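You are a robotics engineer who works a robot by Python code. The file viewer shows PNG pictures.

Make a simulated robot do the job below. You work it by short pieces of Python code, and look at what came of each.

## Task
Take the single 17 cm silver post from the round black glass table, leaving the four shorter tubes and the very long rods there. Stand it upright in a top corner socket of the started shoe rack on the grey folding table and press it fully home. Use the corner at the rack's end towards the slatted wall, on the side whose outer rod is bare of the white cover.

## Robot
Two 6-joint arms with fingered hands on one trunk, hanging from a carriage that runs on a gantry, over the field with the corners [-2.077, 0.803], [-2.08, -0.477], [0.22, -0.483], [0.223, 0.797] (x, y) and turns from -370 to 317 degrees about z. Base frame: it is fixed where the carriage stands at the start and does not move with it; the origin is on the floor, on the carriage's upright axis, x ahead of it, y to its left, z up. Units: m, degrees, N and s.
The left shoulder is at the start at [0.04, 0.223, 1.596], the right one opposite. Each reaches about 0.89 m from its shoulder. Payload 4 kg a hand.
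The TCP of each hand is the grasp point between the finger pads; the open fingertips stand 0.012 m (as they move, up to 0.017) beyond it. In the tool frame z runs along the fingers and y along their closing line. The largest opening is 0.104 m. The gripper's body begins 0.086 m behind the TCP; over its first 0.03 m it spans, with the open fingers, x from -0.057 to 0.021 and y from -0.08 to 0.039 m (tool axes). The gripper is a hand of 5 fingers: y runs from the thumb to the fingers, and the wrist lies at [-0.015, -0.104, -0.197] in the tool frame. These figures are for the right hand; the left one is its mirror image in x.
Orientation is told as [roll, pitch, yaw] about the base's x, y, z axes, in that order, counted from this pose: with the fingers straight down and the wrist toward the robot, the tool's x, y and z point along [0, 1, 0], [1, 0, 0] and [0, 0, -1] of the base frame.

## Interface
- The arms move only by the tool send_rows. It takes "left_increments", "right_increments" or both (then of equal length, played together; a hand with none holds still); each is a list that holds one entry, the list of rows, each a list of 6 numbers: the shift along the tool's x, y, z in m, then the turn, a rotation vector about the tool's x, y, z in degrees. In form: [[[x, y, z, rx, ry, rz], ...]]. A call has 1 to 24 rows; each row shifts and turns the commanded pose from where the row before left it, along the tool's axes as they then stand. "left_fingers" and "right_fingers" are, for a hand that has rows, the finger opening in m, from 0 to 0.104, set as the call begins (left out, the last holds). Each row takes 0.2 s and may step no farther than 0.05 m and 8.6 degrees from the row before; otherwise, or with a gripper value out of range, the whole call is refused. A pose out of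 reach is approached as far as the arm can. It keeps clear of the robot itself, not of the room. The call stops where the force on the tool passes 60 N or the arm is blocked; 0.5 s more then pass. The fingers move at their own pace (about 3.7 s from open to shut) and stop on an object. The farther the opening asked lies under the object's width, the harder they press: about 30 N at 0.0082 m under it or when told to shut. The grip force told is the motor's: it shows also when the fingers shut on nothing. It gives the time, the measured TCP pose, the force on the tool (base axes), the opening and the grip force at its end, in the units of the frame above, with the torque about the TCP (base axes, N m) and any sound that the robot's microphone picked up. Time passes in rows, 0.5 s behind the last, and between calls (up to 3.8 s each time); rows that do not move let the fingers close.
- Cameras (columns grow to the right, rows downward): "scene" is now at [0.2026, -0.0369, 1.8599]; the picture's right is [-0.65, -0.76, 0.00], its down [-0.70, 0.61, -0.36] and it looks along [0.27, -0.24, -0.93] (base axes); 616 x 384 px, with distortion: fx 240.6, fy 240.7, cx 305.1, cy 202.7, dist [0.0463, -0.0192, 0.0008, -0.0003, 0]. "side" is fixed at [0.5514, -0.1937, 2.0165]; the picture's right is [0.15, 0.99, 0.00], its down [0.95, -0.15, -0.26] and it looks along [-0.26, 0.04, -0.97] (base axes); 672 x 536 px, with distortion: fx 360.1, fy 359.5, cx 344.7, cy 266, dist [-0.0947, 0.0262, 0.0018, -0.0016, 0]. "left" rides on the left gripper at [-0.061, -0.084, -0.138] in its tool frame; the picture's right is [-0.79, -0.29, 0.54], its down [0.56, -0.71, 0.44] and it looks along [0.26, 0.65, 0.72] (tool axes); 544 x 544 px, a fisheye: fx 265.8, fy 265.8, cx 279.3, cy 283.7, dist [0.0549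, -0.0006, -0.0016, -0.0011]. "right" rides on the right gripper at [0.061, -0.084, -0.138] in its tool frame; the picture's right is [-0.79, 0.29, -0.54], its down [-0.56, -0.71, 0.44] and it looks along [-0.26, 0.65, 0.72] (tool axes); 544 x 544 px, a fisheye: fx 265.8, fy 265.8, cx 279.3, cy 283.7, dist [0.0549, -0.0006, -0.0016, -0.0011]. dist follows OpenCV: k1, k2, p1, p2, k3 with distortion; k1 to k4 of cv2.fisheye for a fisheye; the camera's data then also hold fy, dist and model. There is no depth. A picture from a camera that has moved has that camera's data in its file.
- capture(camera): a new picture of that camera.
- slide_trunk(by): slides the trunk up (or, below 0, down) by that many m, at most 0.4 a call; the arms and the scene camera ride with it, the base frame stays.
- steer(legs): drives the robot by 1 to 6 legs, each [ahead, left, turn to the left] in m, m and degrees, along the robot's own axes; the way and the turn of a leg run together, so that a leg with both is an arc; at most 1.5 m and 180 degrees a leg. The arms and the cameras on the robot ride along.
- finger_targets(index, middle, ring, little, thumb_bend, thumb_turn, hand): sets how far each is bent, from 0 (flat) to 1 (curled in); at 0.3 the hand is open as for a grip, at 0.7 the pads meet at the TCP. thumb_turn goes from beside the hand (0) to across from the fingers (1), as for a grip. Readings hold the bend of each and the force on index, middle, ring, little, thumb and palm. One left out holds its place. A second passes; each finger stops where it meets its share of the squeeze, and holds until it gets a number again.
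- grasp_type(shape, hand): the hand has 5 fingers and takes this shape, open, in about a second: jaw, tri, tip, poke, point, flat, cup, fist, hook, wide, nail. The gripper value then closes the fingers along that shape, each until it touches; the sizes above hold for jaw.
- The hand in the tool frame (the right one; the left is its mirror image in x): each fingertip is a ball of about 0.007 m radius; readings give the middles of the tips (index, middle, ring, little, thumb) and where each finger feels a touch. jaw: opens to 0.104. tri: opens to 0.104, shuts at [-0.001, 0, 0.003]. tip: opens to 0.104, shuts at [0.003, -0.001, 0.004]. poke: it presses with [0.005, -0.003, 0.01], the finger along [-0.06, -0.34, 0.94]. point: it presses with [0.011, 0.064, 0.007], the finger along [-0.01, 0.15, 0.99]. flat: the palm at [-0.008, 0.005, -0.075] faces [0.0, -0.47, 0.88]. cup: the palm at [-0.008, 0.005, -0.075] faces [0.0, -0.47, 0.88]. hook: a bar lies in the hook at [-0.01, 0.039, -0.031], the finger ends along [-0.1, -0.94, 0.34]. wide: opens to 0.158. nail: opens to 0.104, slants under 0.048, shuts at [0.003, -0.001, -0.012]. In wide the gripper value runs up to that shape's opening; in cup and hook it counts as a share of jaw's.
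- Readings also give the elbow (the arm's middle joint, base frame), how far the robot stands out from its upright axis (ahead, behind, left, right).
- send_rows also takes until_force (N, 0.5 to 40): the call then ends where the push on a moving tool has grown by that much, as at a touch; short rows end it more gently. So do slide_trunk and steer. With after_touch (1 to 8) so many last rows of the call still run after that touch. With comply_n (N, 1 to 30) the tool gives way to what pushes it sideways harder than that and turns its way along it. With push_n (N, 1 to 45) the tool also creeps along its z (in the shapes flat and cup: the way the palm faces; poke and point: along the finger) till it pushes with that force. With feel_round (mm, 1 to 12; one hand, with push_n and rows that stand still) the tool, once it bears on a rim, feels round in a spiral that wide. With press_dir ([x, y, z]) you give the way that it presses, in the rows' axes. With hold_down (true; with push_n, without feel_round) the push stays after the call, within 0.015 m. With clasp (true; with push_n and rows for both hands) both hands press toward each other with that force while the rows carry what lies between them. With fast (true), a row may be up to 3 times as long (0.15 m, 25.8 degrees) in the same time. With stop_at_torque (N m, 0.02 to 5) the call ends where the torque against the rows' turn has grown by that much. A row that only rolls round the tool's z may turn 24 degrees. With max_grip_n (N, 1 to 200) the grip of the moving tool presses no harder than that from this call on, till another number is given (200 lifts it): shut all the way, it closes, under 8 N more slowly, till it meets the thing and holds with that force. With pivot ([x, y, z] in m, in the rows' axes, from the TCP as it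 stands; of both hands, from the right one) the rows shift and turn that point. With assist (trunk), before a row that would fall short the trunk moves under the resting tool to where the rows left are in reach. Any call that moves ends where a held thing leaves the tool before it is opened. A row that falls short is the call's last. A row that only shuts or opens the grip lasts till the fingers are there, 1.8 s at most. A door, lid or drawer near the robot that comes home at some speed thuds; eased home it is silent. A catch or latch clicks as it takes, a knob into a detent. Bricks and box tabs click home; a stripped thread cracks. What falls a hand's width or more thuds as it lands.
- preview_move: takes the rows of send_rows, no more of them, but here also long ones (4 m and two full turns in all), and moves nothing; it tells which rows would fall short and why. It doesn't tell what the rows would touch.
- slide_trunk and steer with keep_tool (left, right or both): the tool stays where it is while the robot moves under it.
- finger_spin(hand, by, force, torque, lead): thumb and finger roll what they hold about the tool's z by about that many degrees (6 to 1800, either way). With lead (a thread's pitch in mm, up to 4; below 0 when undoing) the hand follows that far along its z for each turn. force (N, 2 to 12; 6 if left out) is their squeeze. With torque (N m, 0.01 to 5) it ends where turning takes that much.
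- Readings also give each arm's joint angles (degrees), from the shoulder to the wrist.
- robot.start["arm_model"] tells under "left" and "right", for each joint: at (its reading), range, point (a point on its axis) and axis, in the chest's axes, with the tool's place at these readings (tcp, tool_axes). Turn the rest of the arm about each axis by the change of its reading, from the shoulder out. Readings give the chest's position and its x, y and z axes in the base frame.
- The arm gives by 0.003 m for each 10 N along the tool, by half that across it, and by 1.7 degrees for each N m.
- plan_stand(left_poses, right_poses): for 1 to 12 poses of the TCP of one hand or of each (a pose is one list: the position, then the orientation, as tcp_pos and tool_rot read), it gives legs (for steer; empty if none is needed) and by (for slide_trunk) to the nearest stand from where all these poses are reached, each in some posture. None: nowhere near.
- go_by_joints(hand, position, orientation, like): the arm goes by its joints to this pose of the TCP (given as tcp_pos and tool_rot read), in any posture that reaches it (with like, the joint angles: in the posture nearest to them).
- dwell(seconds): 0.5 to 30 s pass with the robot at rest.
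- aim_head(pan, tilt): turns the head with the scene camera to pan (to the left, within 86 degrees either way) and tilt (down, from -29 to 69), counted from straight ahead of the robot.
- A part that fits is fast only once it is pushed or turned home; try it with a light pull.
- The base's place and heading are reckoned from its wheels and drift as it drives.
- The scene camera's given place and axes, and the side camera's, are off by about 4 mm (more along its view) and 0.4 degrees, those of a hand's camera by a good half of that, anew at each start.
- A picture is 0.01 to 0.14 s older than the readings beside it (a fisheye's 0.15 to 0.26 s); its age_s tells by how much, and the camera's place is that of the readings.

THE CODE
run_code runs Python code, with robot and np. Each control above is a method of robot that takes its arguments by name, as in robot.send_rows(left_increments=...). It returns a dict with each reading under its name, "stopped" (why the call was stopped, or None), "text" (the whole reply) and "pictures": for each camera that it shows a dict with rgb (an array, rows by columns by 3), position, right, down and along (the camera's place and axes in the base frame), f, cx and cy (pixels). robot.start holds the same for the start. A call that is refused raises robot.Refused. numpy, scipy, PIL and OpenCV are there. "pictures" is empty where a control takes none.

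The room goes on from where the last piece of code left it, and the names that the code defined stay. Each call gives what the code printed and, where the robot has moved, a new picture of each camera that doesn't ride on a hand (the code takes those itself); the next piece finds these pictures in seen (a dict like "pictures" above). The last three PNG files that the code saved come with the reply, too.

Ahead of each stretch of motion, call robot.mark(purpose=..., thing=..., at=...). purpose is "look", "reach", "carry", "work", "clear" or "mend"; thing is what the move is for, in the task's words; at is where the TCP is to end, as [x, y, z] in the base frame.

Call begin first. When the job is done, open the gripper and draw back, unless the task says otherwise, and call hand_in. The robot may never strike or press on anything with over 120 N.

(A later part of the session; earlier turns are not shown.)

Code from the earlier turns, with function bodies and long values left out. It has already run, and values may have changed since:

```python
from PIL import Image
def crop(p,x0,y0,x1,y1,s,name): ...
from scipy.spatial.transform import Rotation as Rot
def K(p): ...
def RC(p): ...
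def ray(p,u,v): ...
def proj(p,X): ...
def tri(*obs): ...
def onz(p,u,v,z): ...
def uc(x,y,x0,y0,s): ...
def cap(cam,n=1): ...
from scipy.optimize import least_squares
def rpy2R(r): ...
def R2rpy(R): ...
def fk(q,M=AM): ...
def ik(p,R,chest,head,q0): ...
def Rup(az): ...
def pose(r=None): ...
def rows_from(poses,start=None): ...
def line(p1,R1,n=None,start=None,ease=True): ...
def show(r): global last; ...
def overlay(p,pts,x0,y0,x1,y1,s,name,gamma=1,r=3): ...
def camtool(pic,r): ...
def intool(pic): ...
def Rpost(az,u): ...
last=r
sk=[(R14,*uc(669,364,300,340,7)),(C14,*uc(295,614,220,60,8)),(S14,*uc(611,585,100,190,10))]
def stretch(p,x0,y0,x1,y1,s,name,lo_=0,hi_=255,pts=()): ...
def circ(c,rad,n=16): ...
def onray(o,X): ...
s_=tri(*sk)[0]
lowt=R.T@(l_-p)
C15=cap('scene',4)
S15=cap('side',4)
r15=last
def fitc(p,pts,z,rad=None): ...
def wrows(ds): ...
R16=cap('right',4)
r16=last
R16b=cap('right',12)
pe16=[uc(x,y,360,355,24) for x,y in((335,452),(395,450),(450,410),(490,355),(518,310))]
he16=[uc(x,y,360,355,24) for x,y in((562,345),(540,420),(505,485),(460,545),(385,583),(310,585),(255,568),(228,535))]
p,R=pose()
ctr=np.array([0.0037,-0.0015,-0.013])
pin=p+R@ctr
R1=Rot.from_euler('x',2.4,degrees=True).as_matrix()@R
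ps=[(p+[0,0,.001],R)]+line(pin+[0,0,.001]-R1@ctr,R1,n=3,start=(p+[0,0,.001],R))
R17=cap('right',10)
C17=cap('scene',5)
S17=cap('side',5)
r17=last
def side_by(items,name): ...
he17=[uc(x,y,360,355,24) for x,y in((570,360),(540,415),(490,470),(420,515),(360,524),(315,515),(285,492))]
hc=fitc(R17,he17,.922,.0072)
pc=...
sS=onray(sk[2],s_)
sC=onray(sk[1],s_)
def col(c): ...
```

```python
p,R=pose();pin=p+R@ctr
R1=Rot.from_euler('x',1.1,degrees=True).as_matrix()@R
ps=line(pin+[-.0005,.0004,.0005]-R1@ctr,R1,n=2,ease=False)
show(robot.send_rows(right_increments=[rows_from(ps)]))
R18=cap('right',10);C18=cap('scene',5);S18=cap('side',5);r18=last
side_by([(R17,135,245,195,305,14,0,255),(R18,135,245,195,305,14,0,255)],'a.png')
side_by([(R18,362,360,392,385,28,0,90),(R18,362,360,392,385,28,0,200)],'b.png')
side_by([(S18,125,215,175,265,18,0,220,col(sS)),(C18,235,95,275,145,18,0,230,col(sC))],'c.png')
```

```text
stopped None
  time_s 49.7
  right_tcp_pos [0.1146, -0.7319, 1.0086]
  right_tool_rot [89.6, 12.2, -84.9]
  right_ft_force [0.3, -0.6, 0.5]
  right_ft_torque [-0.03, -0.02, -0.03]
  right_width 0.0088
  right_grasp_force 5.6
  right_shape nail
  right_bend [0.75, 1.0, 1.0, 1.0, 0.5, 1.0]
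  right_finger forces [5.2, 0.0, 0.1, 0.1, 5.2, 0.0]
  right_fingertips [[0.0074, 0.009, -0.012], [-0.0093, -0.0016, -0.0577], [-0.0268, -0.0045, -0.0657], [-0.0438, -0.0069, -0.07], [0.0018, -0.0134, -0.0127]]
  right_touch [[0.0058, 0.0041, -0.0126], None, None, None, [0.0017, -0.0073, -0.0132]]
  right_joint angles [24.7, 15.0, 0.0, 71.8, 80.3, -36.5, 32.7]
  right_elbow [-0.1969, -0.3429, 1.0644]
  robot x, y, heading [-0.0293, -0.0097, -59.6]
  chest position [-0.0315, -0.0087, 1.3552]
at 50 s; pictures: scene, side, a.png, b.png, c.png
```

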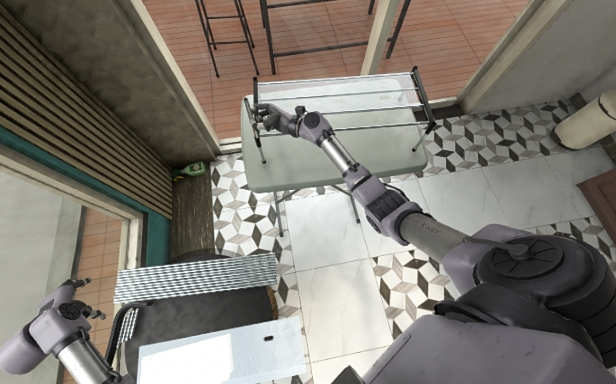

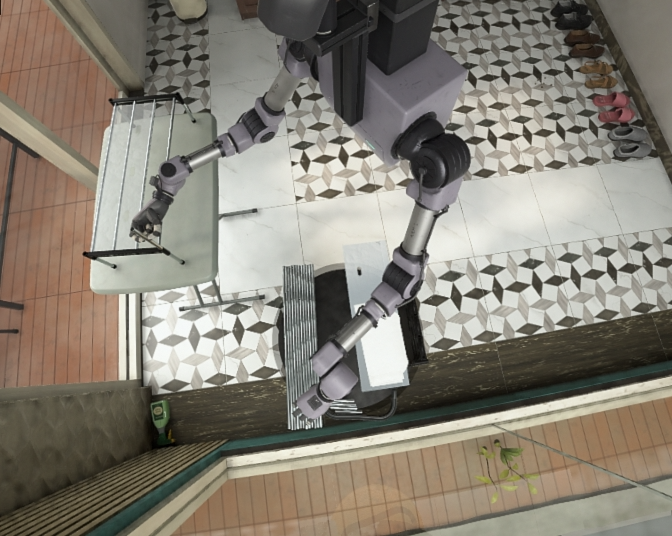

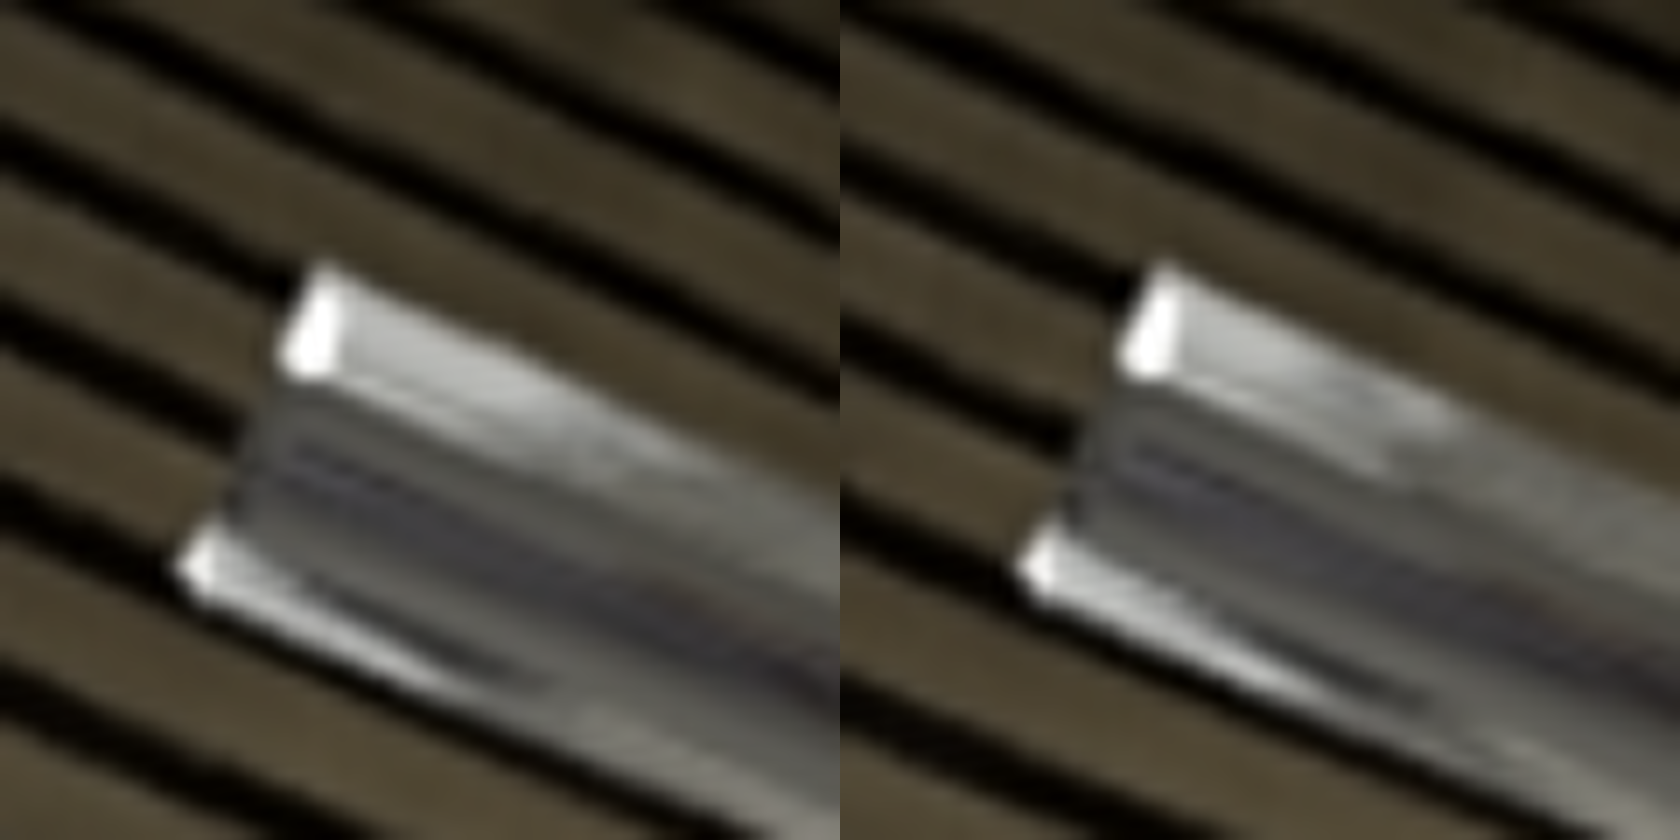

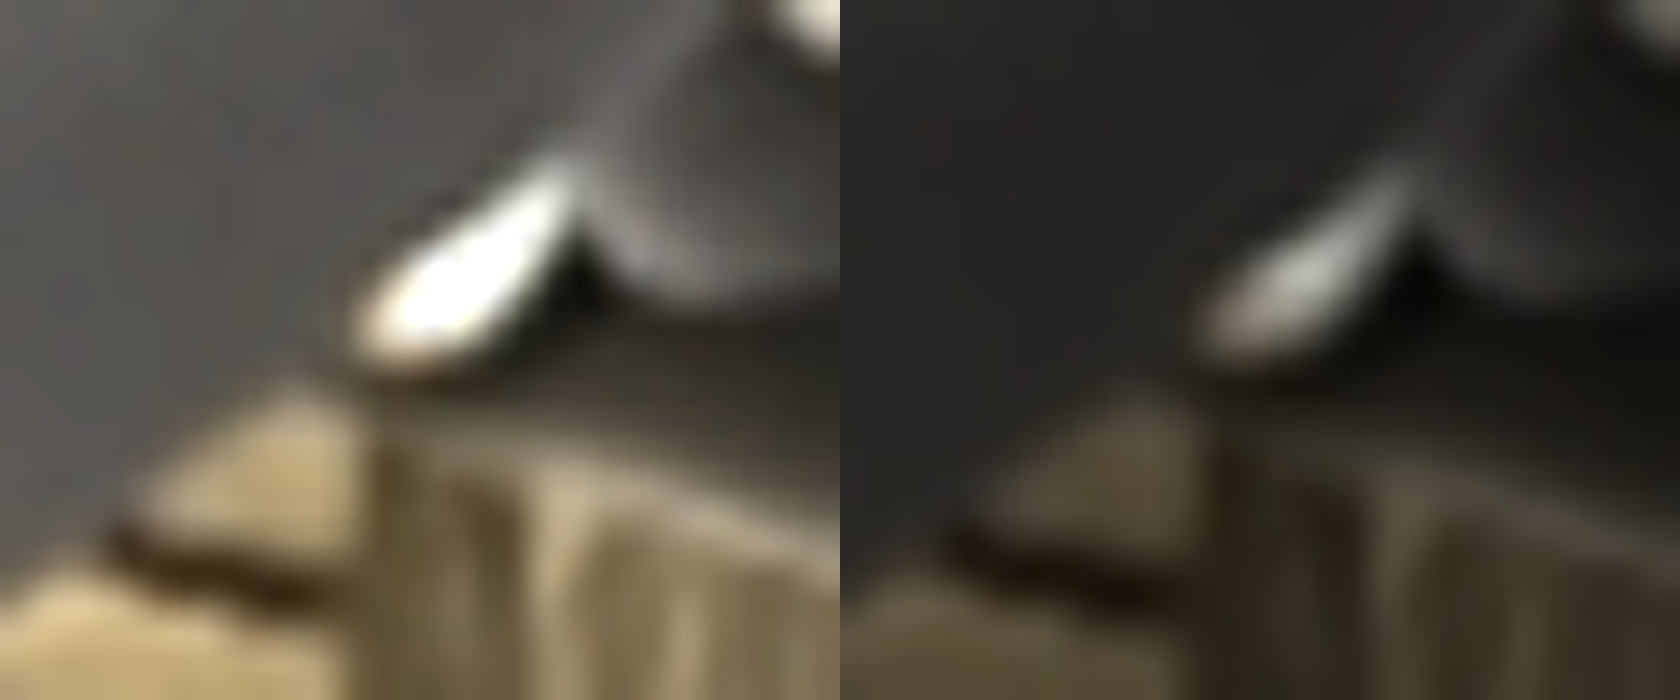

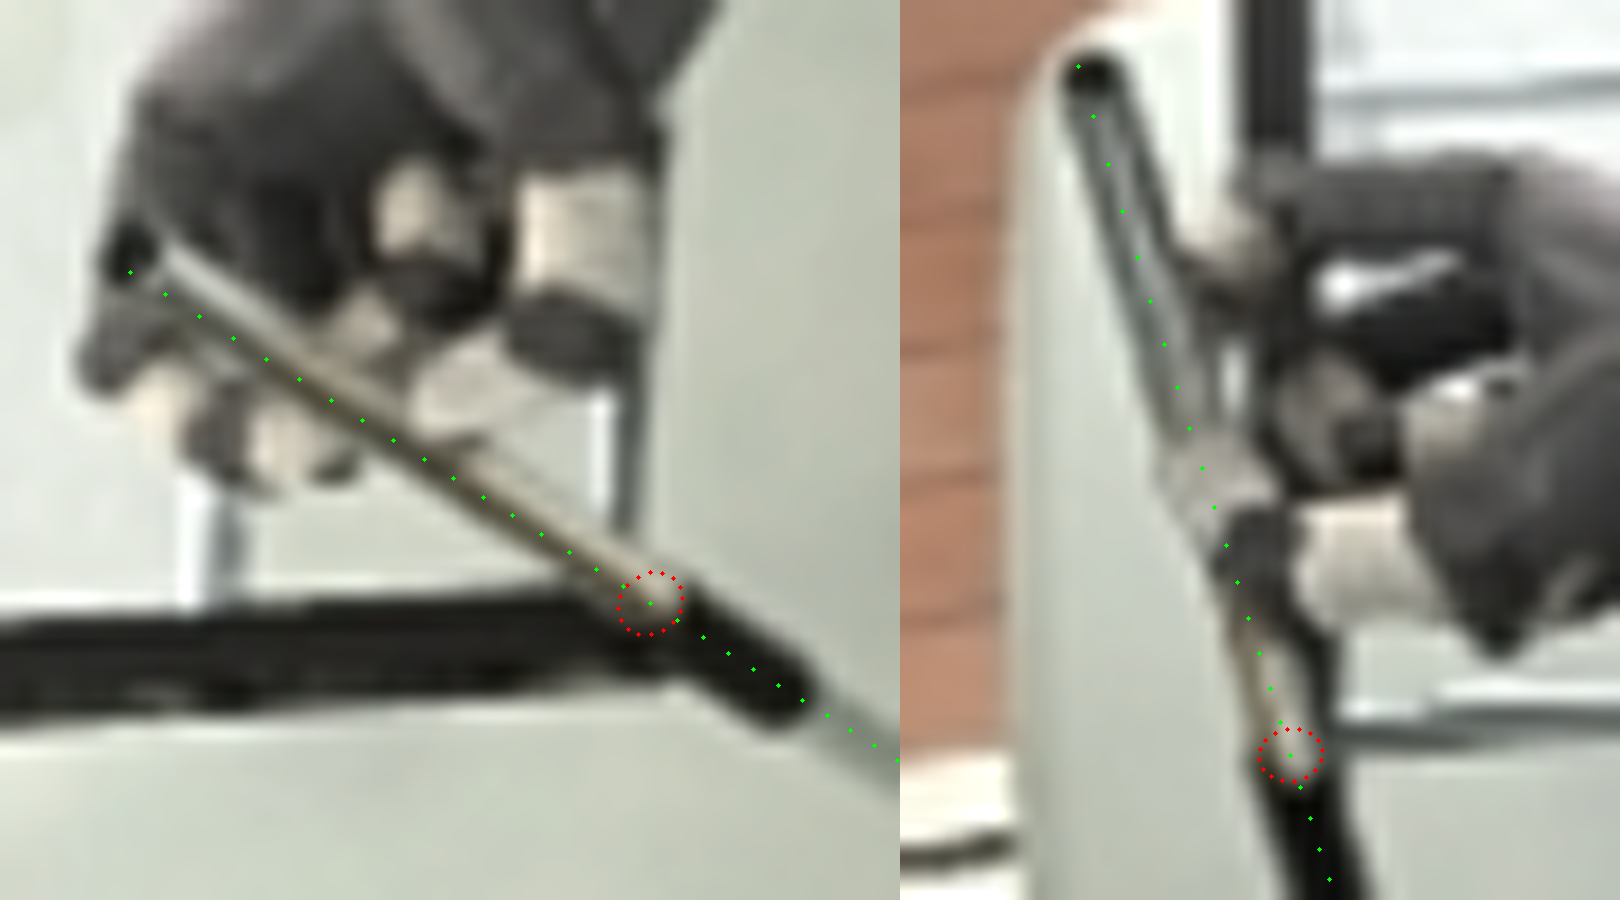

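```python
def sleeve(p,c,ro=.0091):
    v=c-p['position'];n=np.array([-v[1],v[0],0]);n/=np.linalg.norm(n)
    return [(circ(c,.0072,24),(0,255,0)),(circ(c,ro,24),(0,160,255)),([c+n*ro-[0,0,h] for h in np.arange(0,.05,.003)],(255,255,0))]
h16=fitc(R16b,he16,.922,.0072)[0];h17=fitc(R17,he17,.922,.0072)[0]
print(h16,h17,[x['position'] for x in (R16b,R17,R18)])
side_by([(R17,360,355,415,400,15,0,110,sleeve(R17,h17)),(R18,360,355,415,400,15,0,110,sleeve(R18,h17))],'a.png')
R18b=cap('right',16)
side_by([(R17,366,360,396,385,28,8,50),(R18b,366,360,396,385,28,8,50)],'b.png')
for r_ in (r15,r16,r17,r18):
    a,b_,_=fk(r_['right_joint angles']);Rh=Rot.from_euler('z',-59.9,degrees=True).as_matrix();a=Rh@a+[-0.0314,-0.0087,1.3552];b_=Rh@b_
    p,R=pose(r_);print(a+b_@lowt,p+R@lowt)
```

```text
[ 0.1039 -0.7348  0.922 ] [ 0.1029 -0.7342  0.922 ] [array([-0.0256, -0.6721,  1.0823]), array([-0.0267, -0.6756,  1.086 ]), array([-0.0259, -0.6756,  1.0871])]
[ 0.1051 -0.7352  0.9333] [ 0.105  -0.7356  0.9328]
[ 0.1059 -0.7355  0.9177] [ 0.1056 -0.7358  0.9185]
[ 0.1056 -0.7321  0.9192] [ 0.1044 -0.7327  0.9186]
[ 0.105  -0.7293  0.9198] [ 0.1045 -0.7306  0.9202]
at 50 s; pictures: a.png, b.png
```

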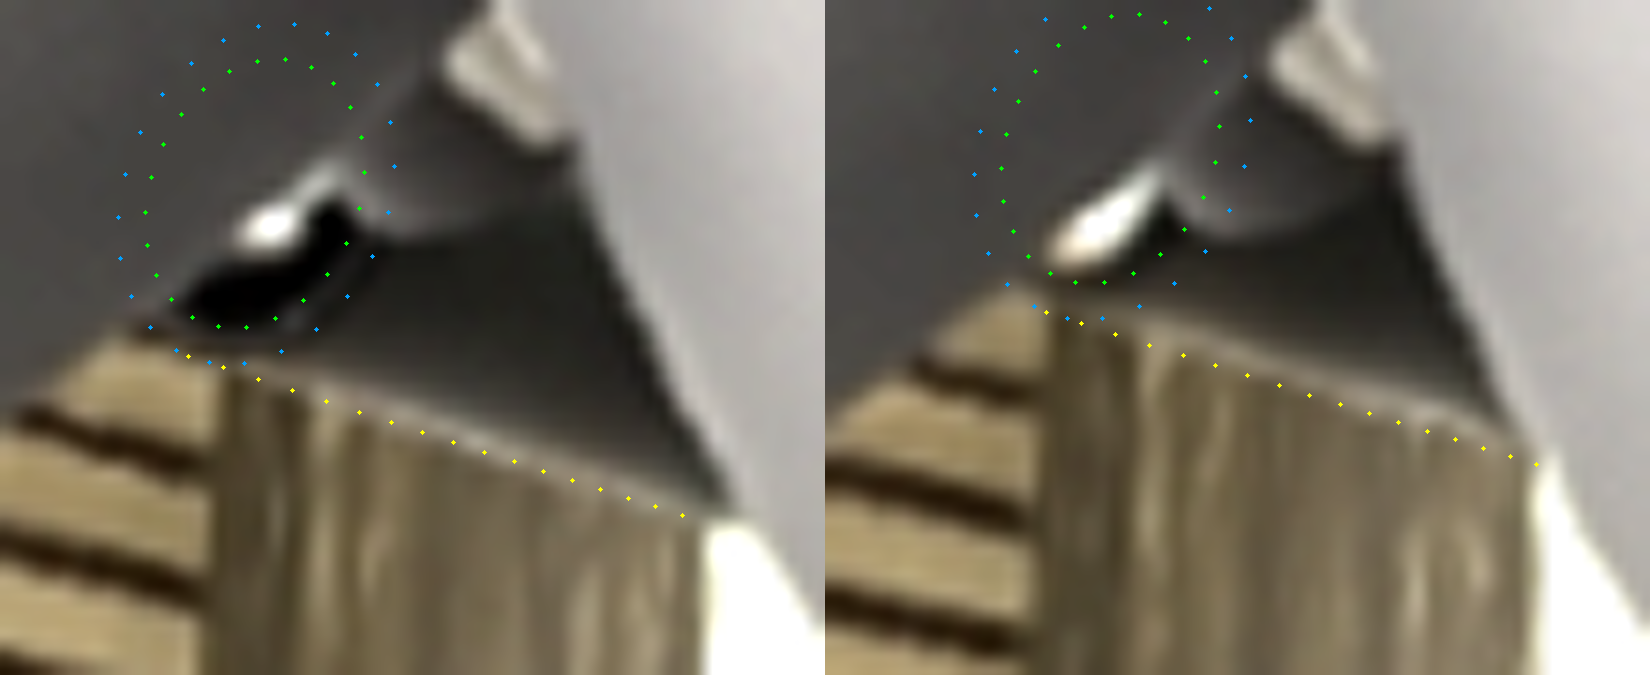

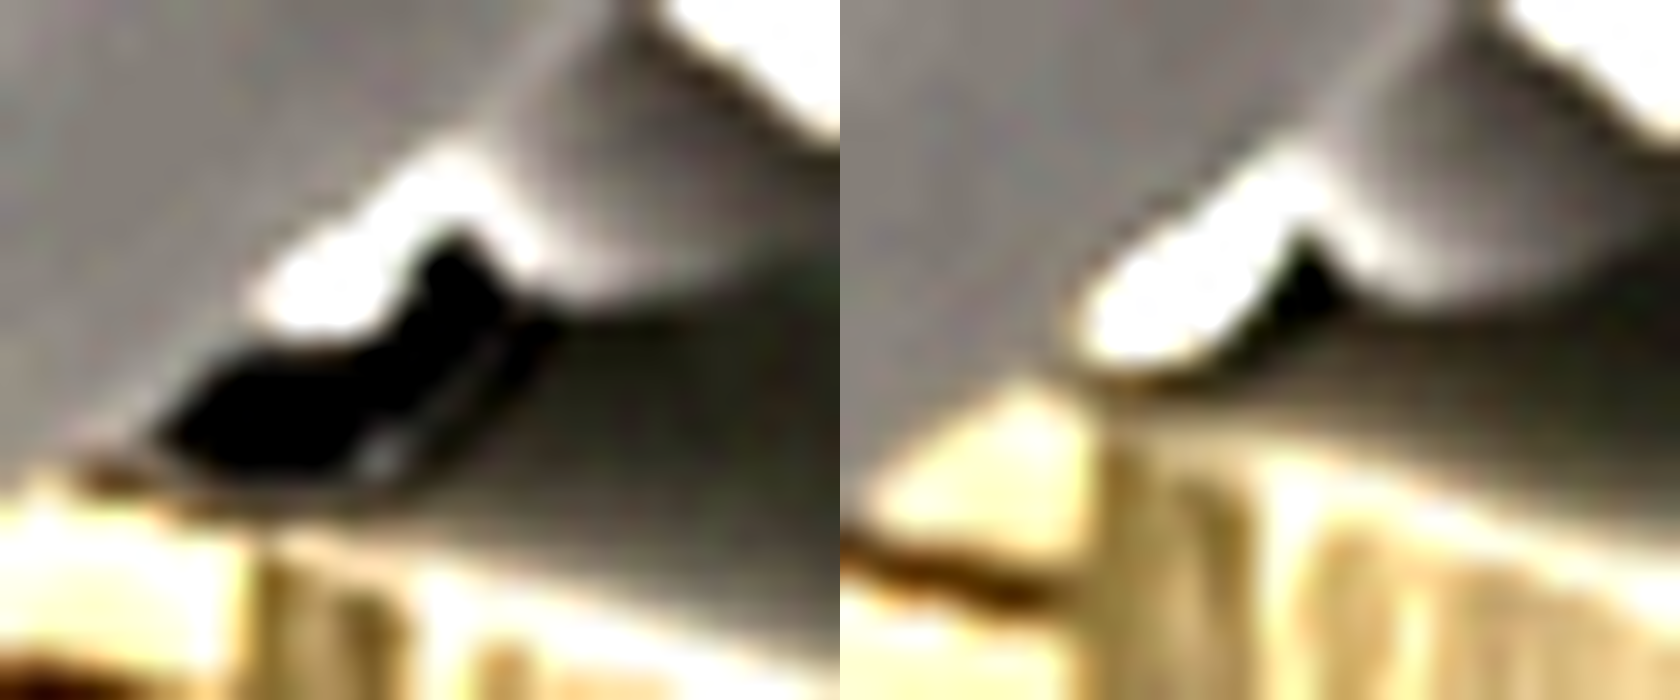

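```python
pe18=[uc(x,y,366,360,28) for x,y in((275,374),(340,364),(395,322),(436,263),(468,222))]
he18=[uc(x,y,366,360,28) for x,y in((290,398),(360,385),(440,337),(500,283))]
hc=fitc(R18,he18,.922,.0072) 
P=np.array([onz(R18,*uv,.922) for uv in he18])[:,:2]
hc=least_squares(lambda x:np.linalg.norm(P-x,axis=1)-.0072,h17[:2]).x;hc=np.r_[hc,.922];print(hc,hc-h17)
for dz in (0,.001,.0015,.002,.003):
    P=np.array([onz(R18,*uv,.922+dz) for uv in pe18])[:,:2]
    pc=np.r_[least_squares(lambda x:np.linalg.norm(P-x,axis=1)-.0062,h17[:2]).x,.922+dz];print(dz,hc-pc)
side_by([(R18b,360,355,400,390,24,0,110,sleeve(R18,hc)+[(circ(pc,.0062),(255,0,0))])],'a.png')
side_by([(S15,150,238,172,258,25,0,230,col(sS)),(S17,150,238,172,258,25,0,230,col(sS)),(S18,150,238,172,258,25,0,230,col(sS))],'b.png')
side_by([(C15,248,124,266,148,28,0,230,col(sC)),(C17,248,124,266,148,28,0,230,col(sC)),(C18,248,124,266,148,28,0,230,col(sC))],'c.png')
```

```text
[ 0.1035 -0.7341  0.922 ] [0.0005 0.0001 0.    ]
0 [-0.0014 -0.0002  0.    ]
0.001 [-0.0006 -0.0006 -0.001 ]
0.0015 [-0.0002 -0.0007 -0.0015]
0.002 [ 0.0002 -0.0009 -0.002 ]
0.003 [ 0.0009 -0.0012 -0.003 ]
at 50 s; pictures: a.png, b.png, c.png
```

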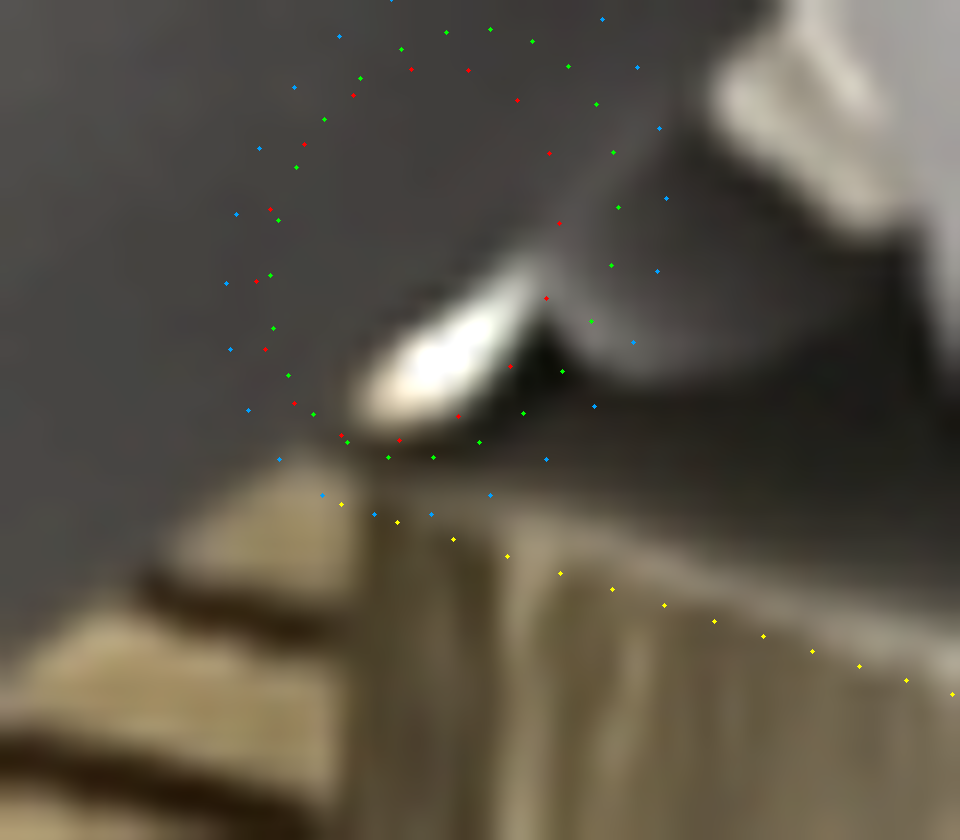

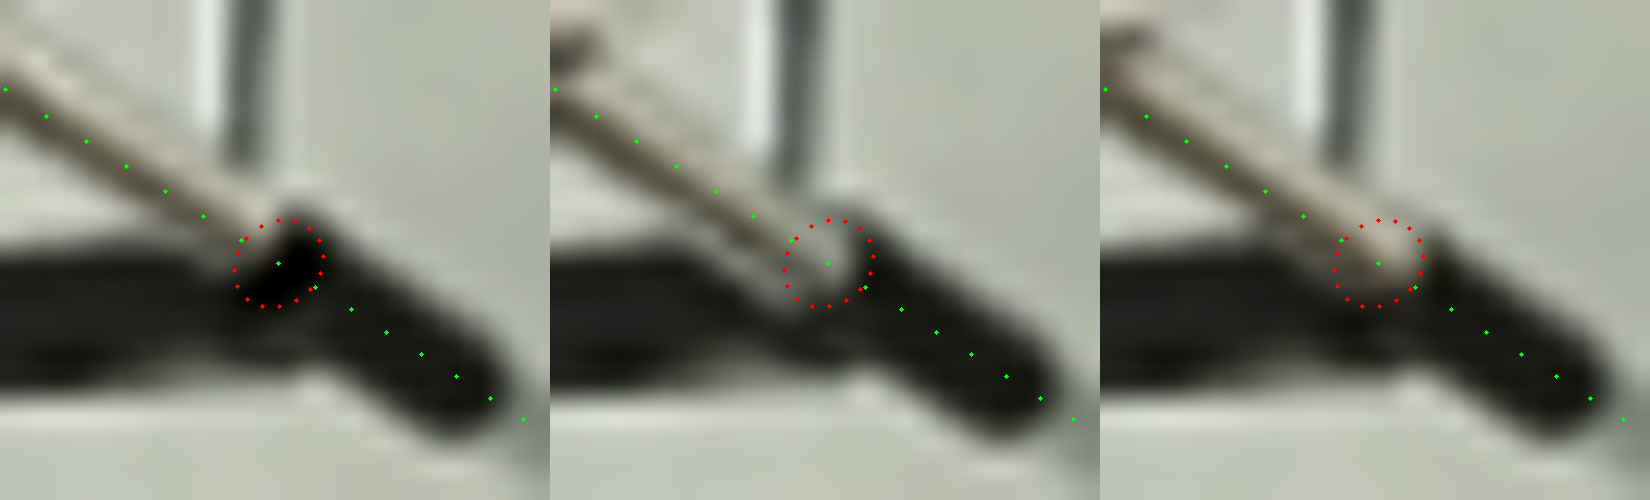

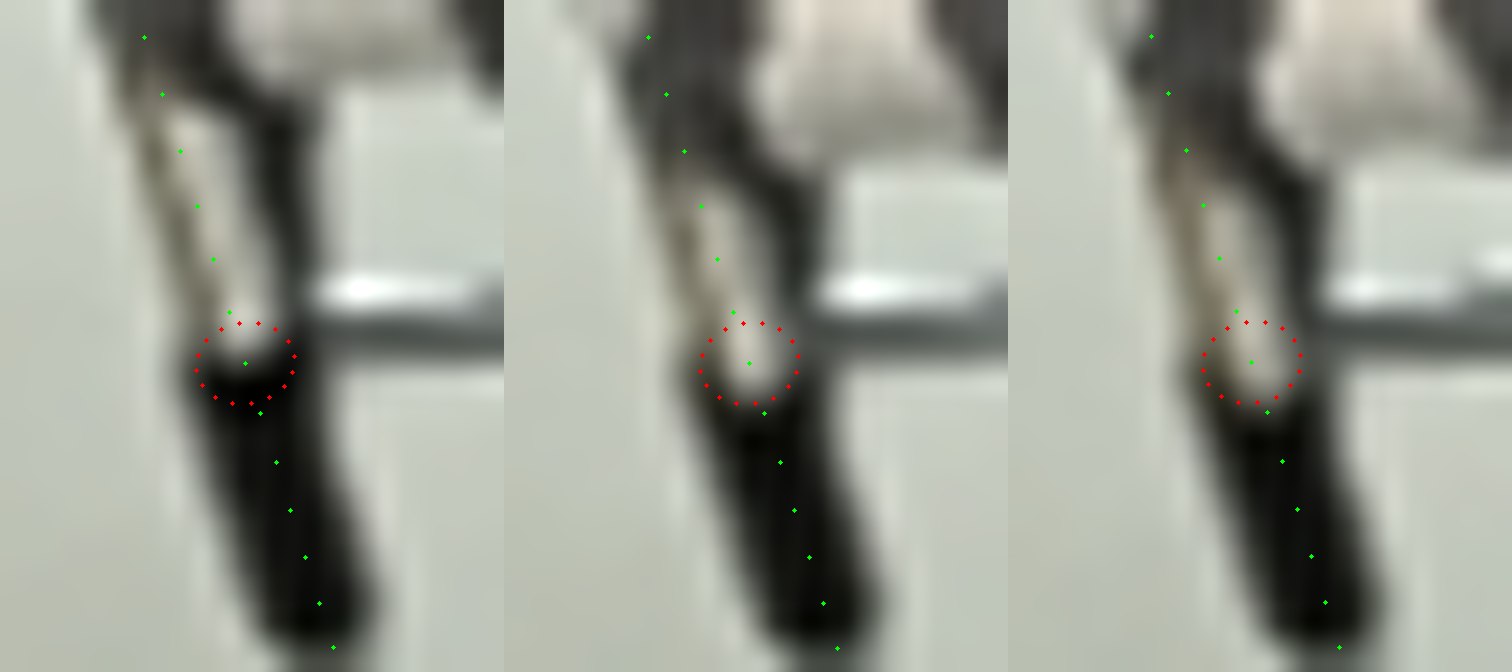

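```python
robot.mark(purpose='carry',thing='17 cm silver post',at=[0.115,-0.732,0.99])
r=robot.send_rows(right_increments=[wrows([[0.0002,-0.0003,-0.0006]]*2+[[0,0,-0.0006]]*8+[[0,0,-0.001]]*14)],until_force=2.5);show(r)
R19=cap('right',6);C19=cap('scene',4);S19=cap('side',4);r19=last
side_by([(R18,135,245,195,305,14,0,255),(R19,135,245,195,305,14,0,255)],'a.png')
side_by([(R19,340,345,420,410,14,0,130)],'b.png')
side_by([(S19,125,215,175,265,18,0,220,col(sS)),(C19,235,95,275,145,18,0,230,col(sC))],'c.png')
```

```text
stopped stopped in row 9 (right hand): the force on the tool changed by as much as was asked; the commanded pose now lies on the row's line, as far along as the tool got
  time_s 52.1
  right_tcp_pos [0.1169, -0.7324, 1.0035]
  right_tool_rot [89.5, 12.2, -84.9]
  right_ft_force [0.6, -0.2, 0.1]
  right_ft_torque [0.01, -0.01, 0.02]
  right_width 0.0091
  right_grasp_force 5.7
  right_shape nail
  right_bend [0.75, 1.0, 1.0, 1.0, 0.5, 1.0]
  right_finger forces [5.2, 0.1, 0.0, 0.0, 5.1, 0.0]
  right_fingertips [[0.0074, 0.009, -0.012], [-0.0093, -0.0016, -0.0577], [-0.0268, -0.0045, -0.0657], [-0.0438, -0.0069, -0.07], [0.0011, -0.0146, -0.0132]]
  right_touch [[0.0054, 0.0039, -0.0123], None, None, None, [0.002, -0.0083, -0.0124]]
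  right_joint angles [25.2, 14.9, 0.0, 70.3, 81.6, -36.4, 30.9]
  right_elbow [-0.1951, -0.3486, 1.0684]
  robot x, y, heading [-0.0293, -0.0098, -59.6]
  chest position [-0.0314, -0.0087, 1.3552]
at 52 s; pictures: scene, side, a.png, b.png, c.png
```

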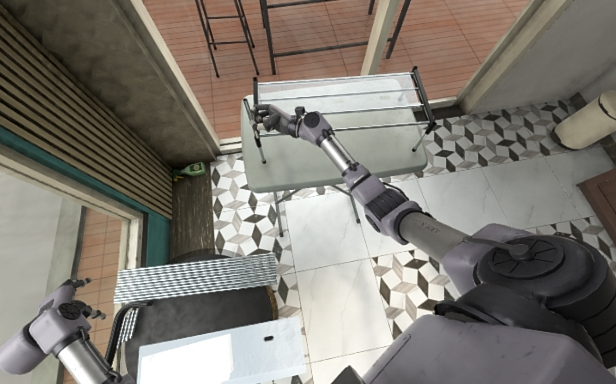

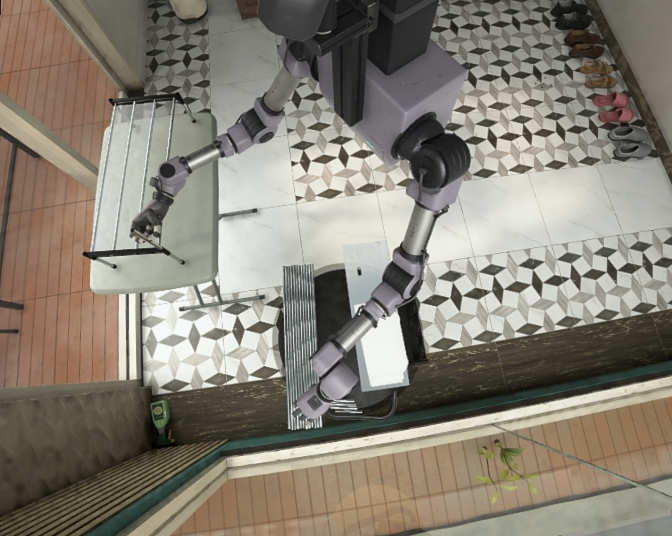

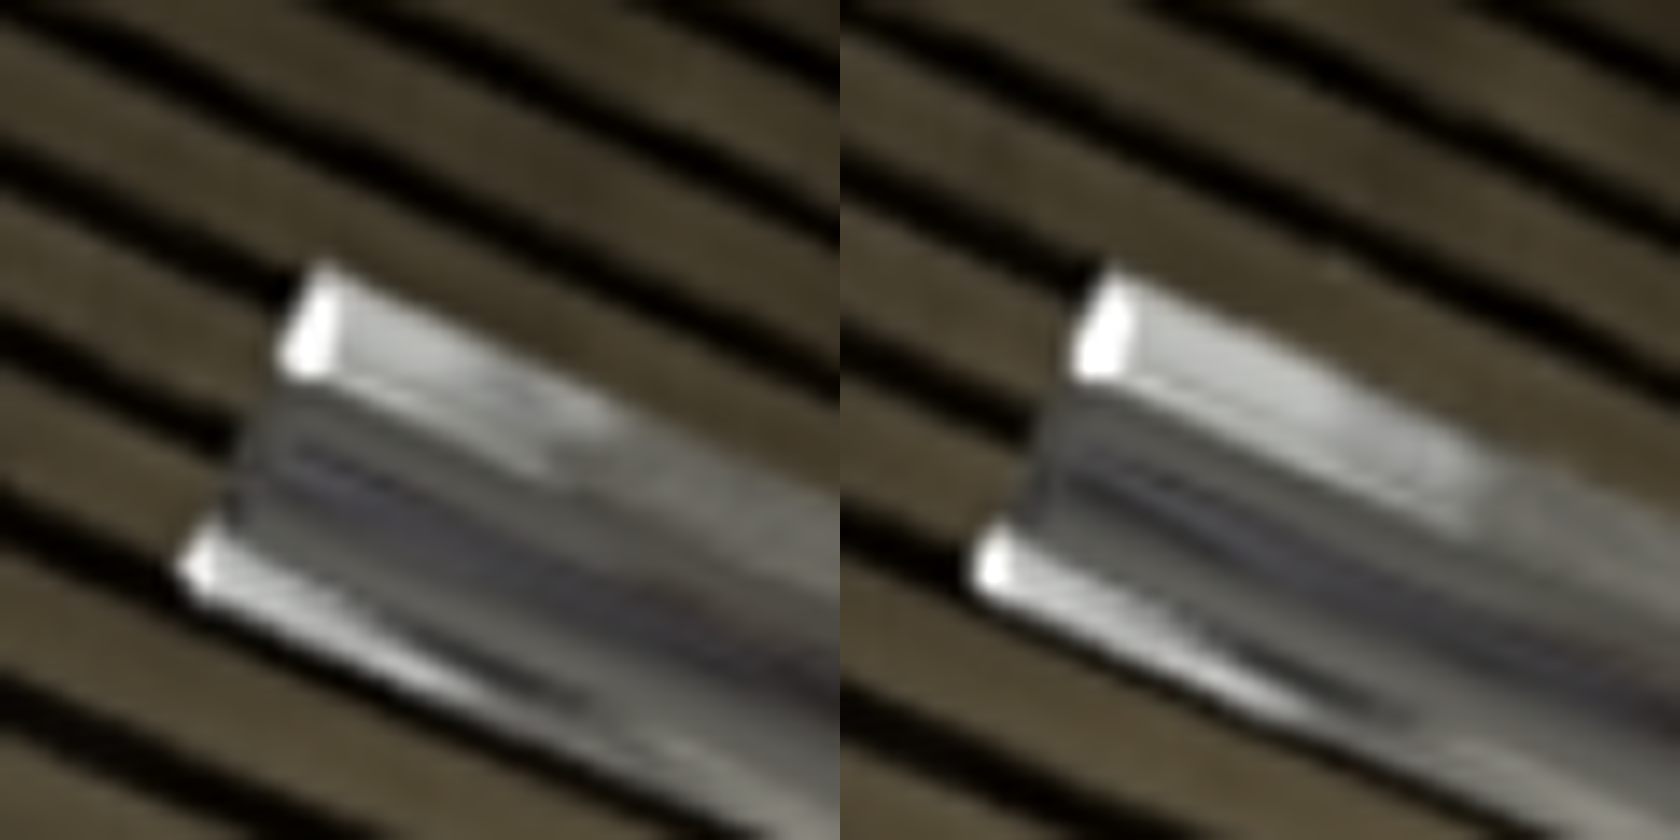

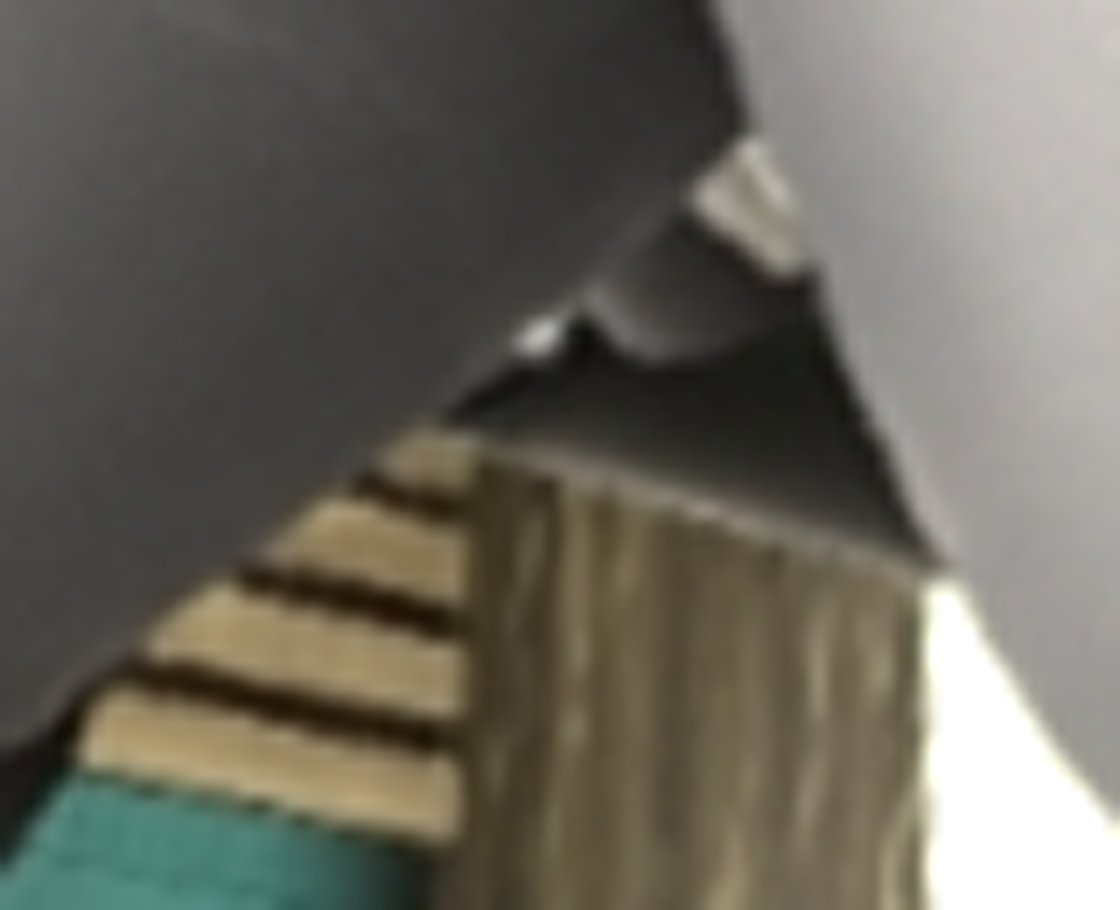

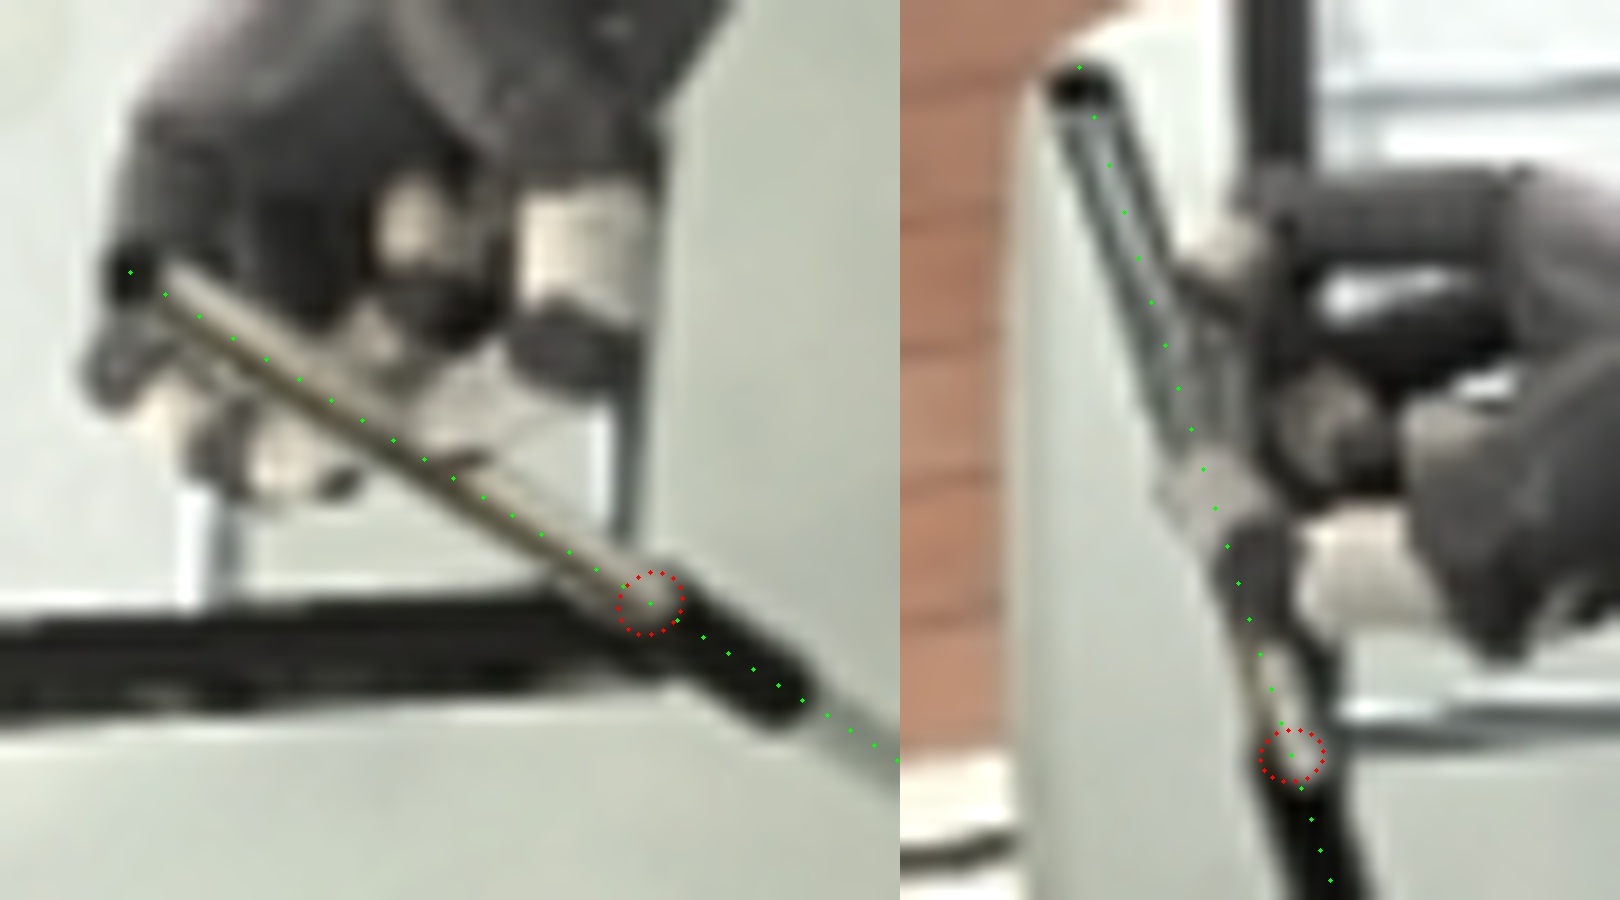

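```python
robot.mark(purpose='work',thing='17 cm silver post',at=[0.116,-0.732,0.985])
r=robot.send_rows(right_increments=[[[0]*6]*4],max_grip_n=14);show(r)
R20=cap('right',6);C20=cap('scene',4);S20=cap('side',4);r20=last
side_by([(R19,135,245,335,405,4,0,200),(R20,135,245,335,405,4,0,200)],'a.png')
side_by([(R20,340,345,420,410,14,0,130)],'b.png')
side_by([(S20,125,215,175,265,18,0,220,col(sS)),(C20,235,95,275,145,18,0,230,col(sC))],'c.png')
```

```text
stopped None
  time_s 53.0
  right_tcp_pos [0.1152, -0.7323, 1.006]
  right_tool_rot [89.5, 12.2, -84.9]
  right_ft_force [-0.1, 0.2, 0.6]
  right_mean force [0.1, 0.13, 0.55]
  right_ft_torque [0.0, 0.0, 0.02]
  right_width 0.007
  right_grasp_force 14.0
  right_shape nail
  right_bend [0.75, 1.0, 1.0, 1.0, 0.5, 1.0]
  right_finger forces [12.1, 0.0, 0.0, 0.0, 12.3, 0.0]
  right_fingertips [[0.0069, 0.0075, -0.0119], [-0.0093, -0.0016, -0.0577], [-0.0268, -0.0045, -0.0657], [-0.0438, -0.0069, -0.07], [0.0002, -0.0114, -0.0138]]
  right_touch [[0.0056, 0.0033, -0.0123], None, None, None, [0.0011, -0.0069, -0.0123]]
  right_joint angles [25.1, 15.0, 0.0, 70.6, 81.3, -36.4, 31.2]
  right_elbow [-0.1972, -0.3469, 1.0711]
  robot x, y, heading [-0.0293, -0.0097, -59.6]
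  chest position [-0.0314, -0.0088, 1.3552]
at 53 s; pictures: scene, side, a.png, b.png, c.png
```

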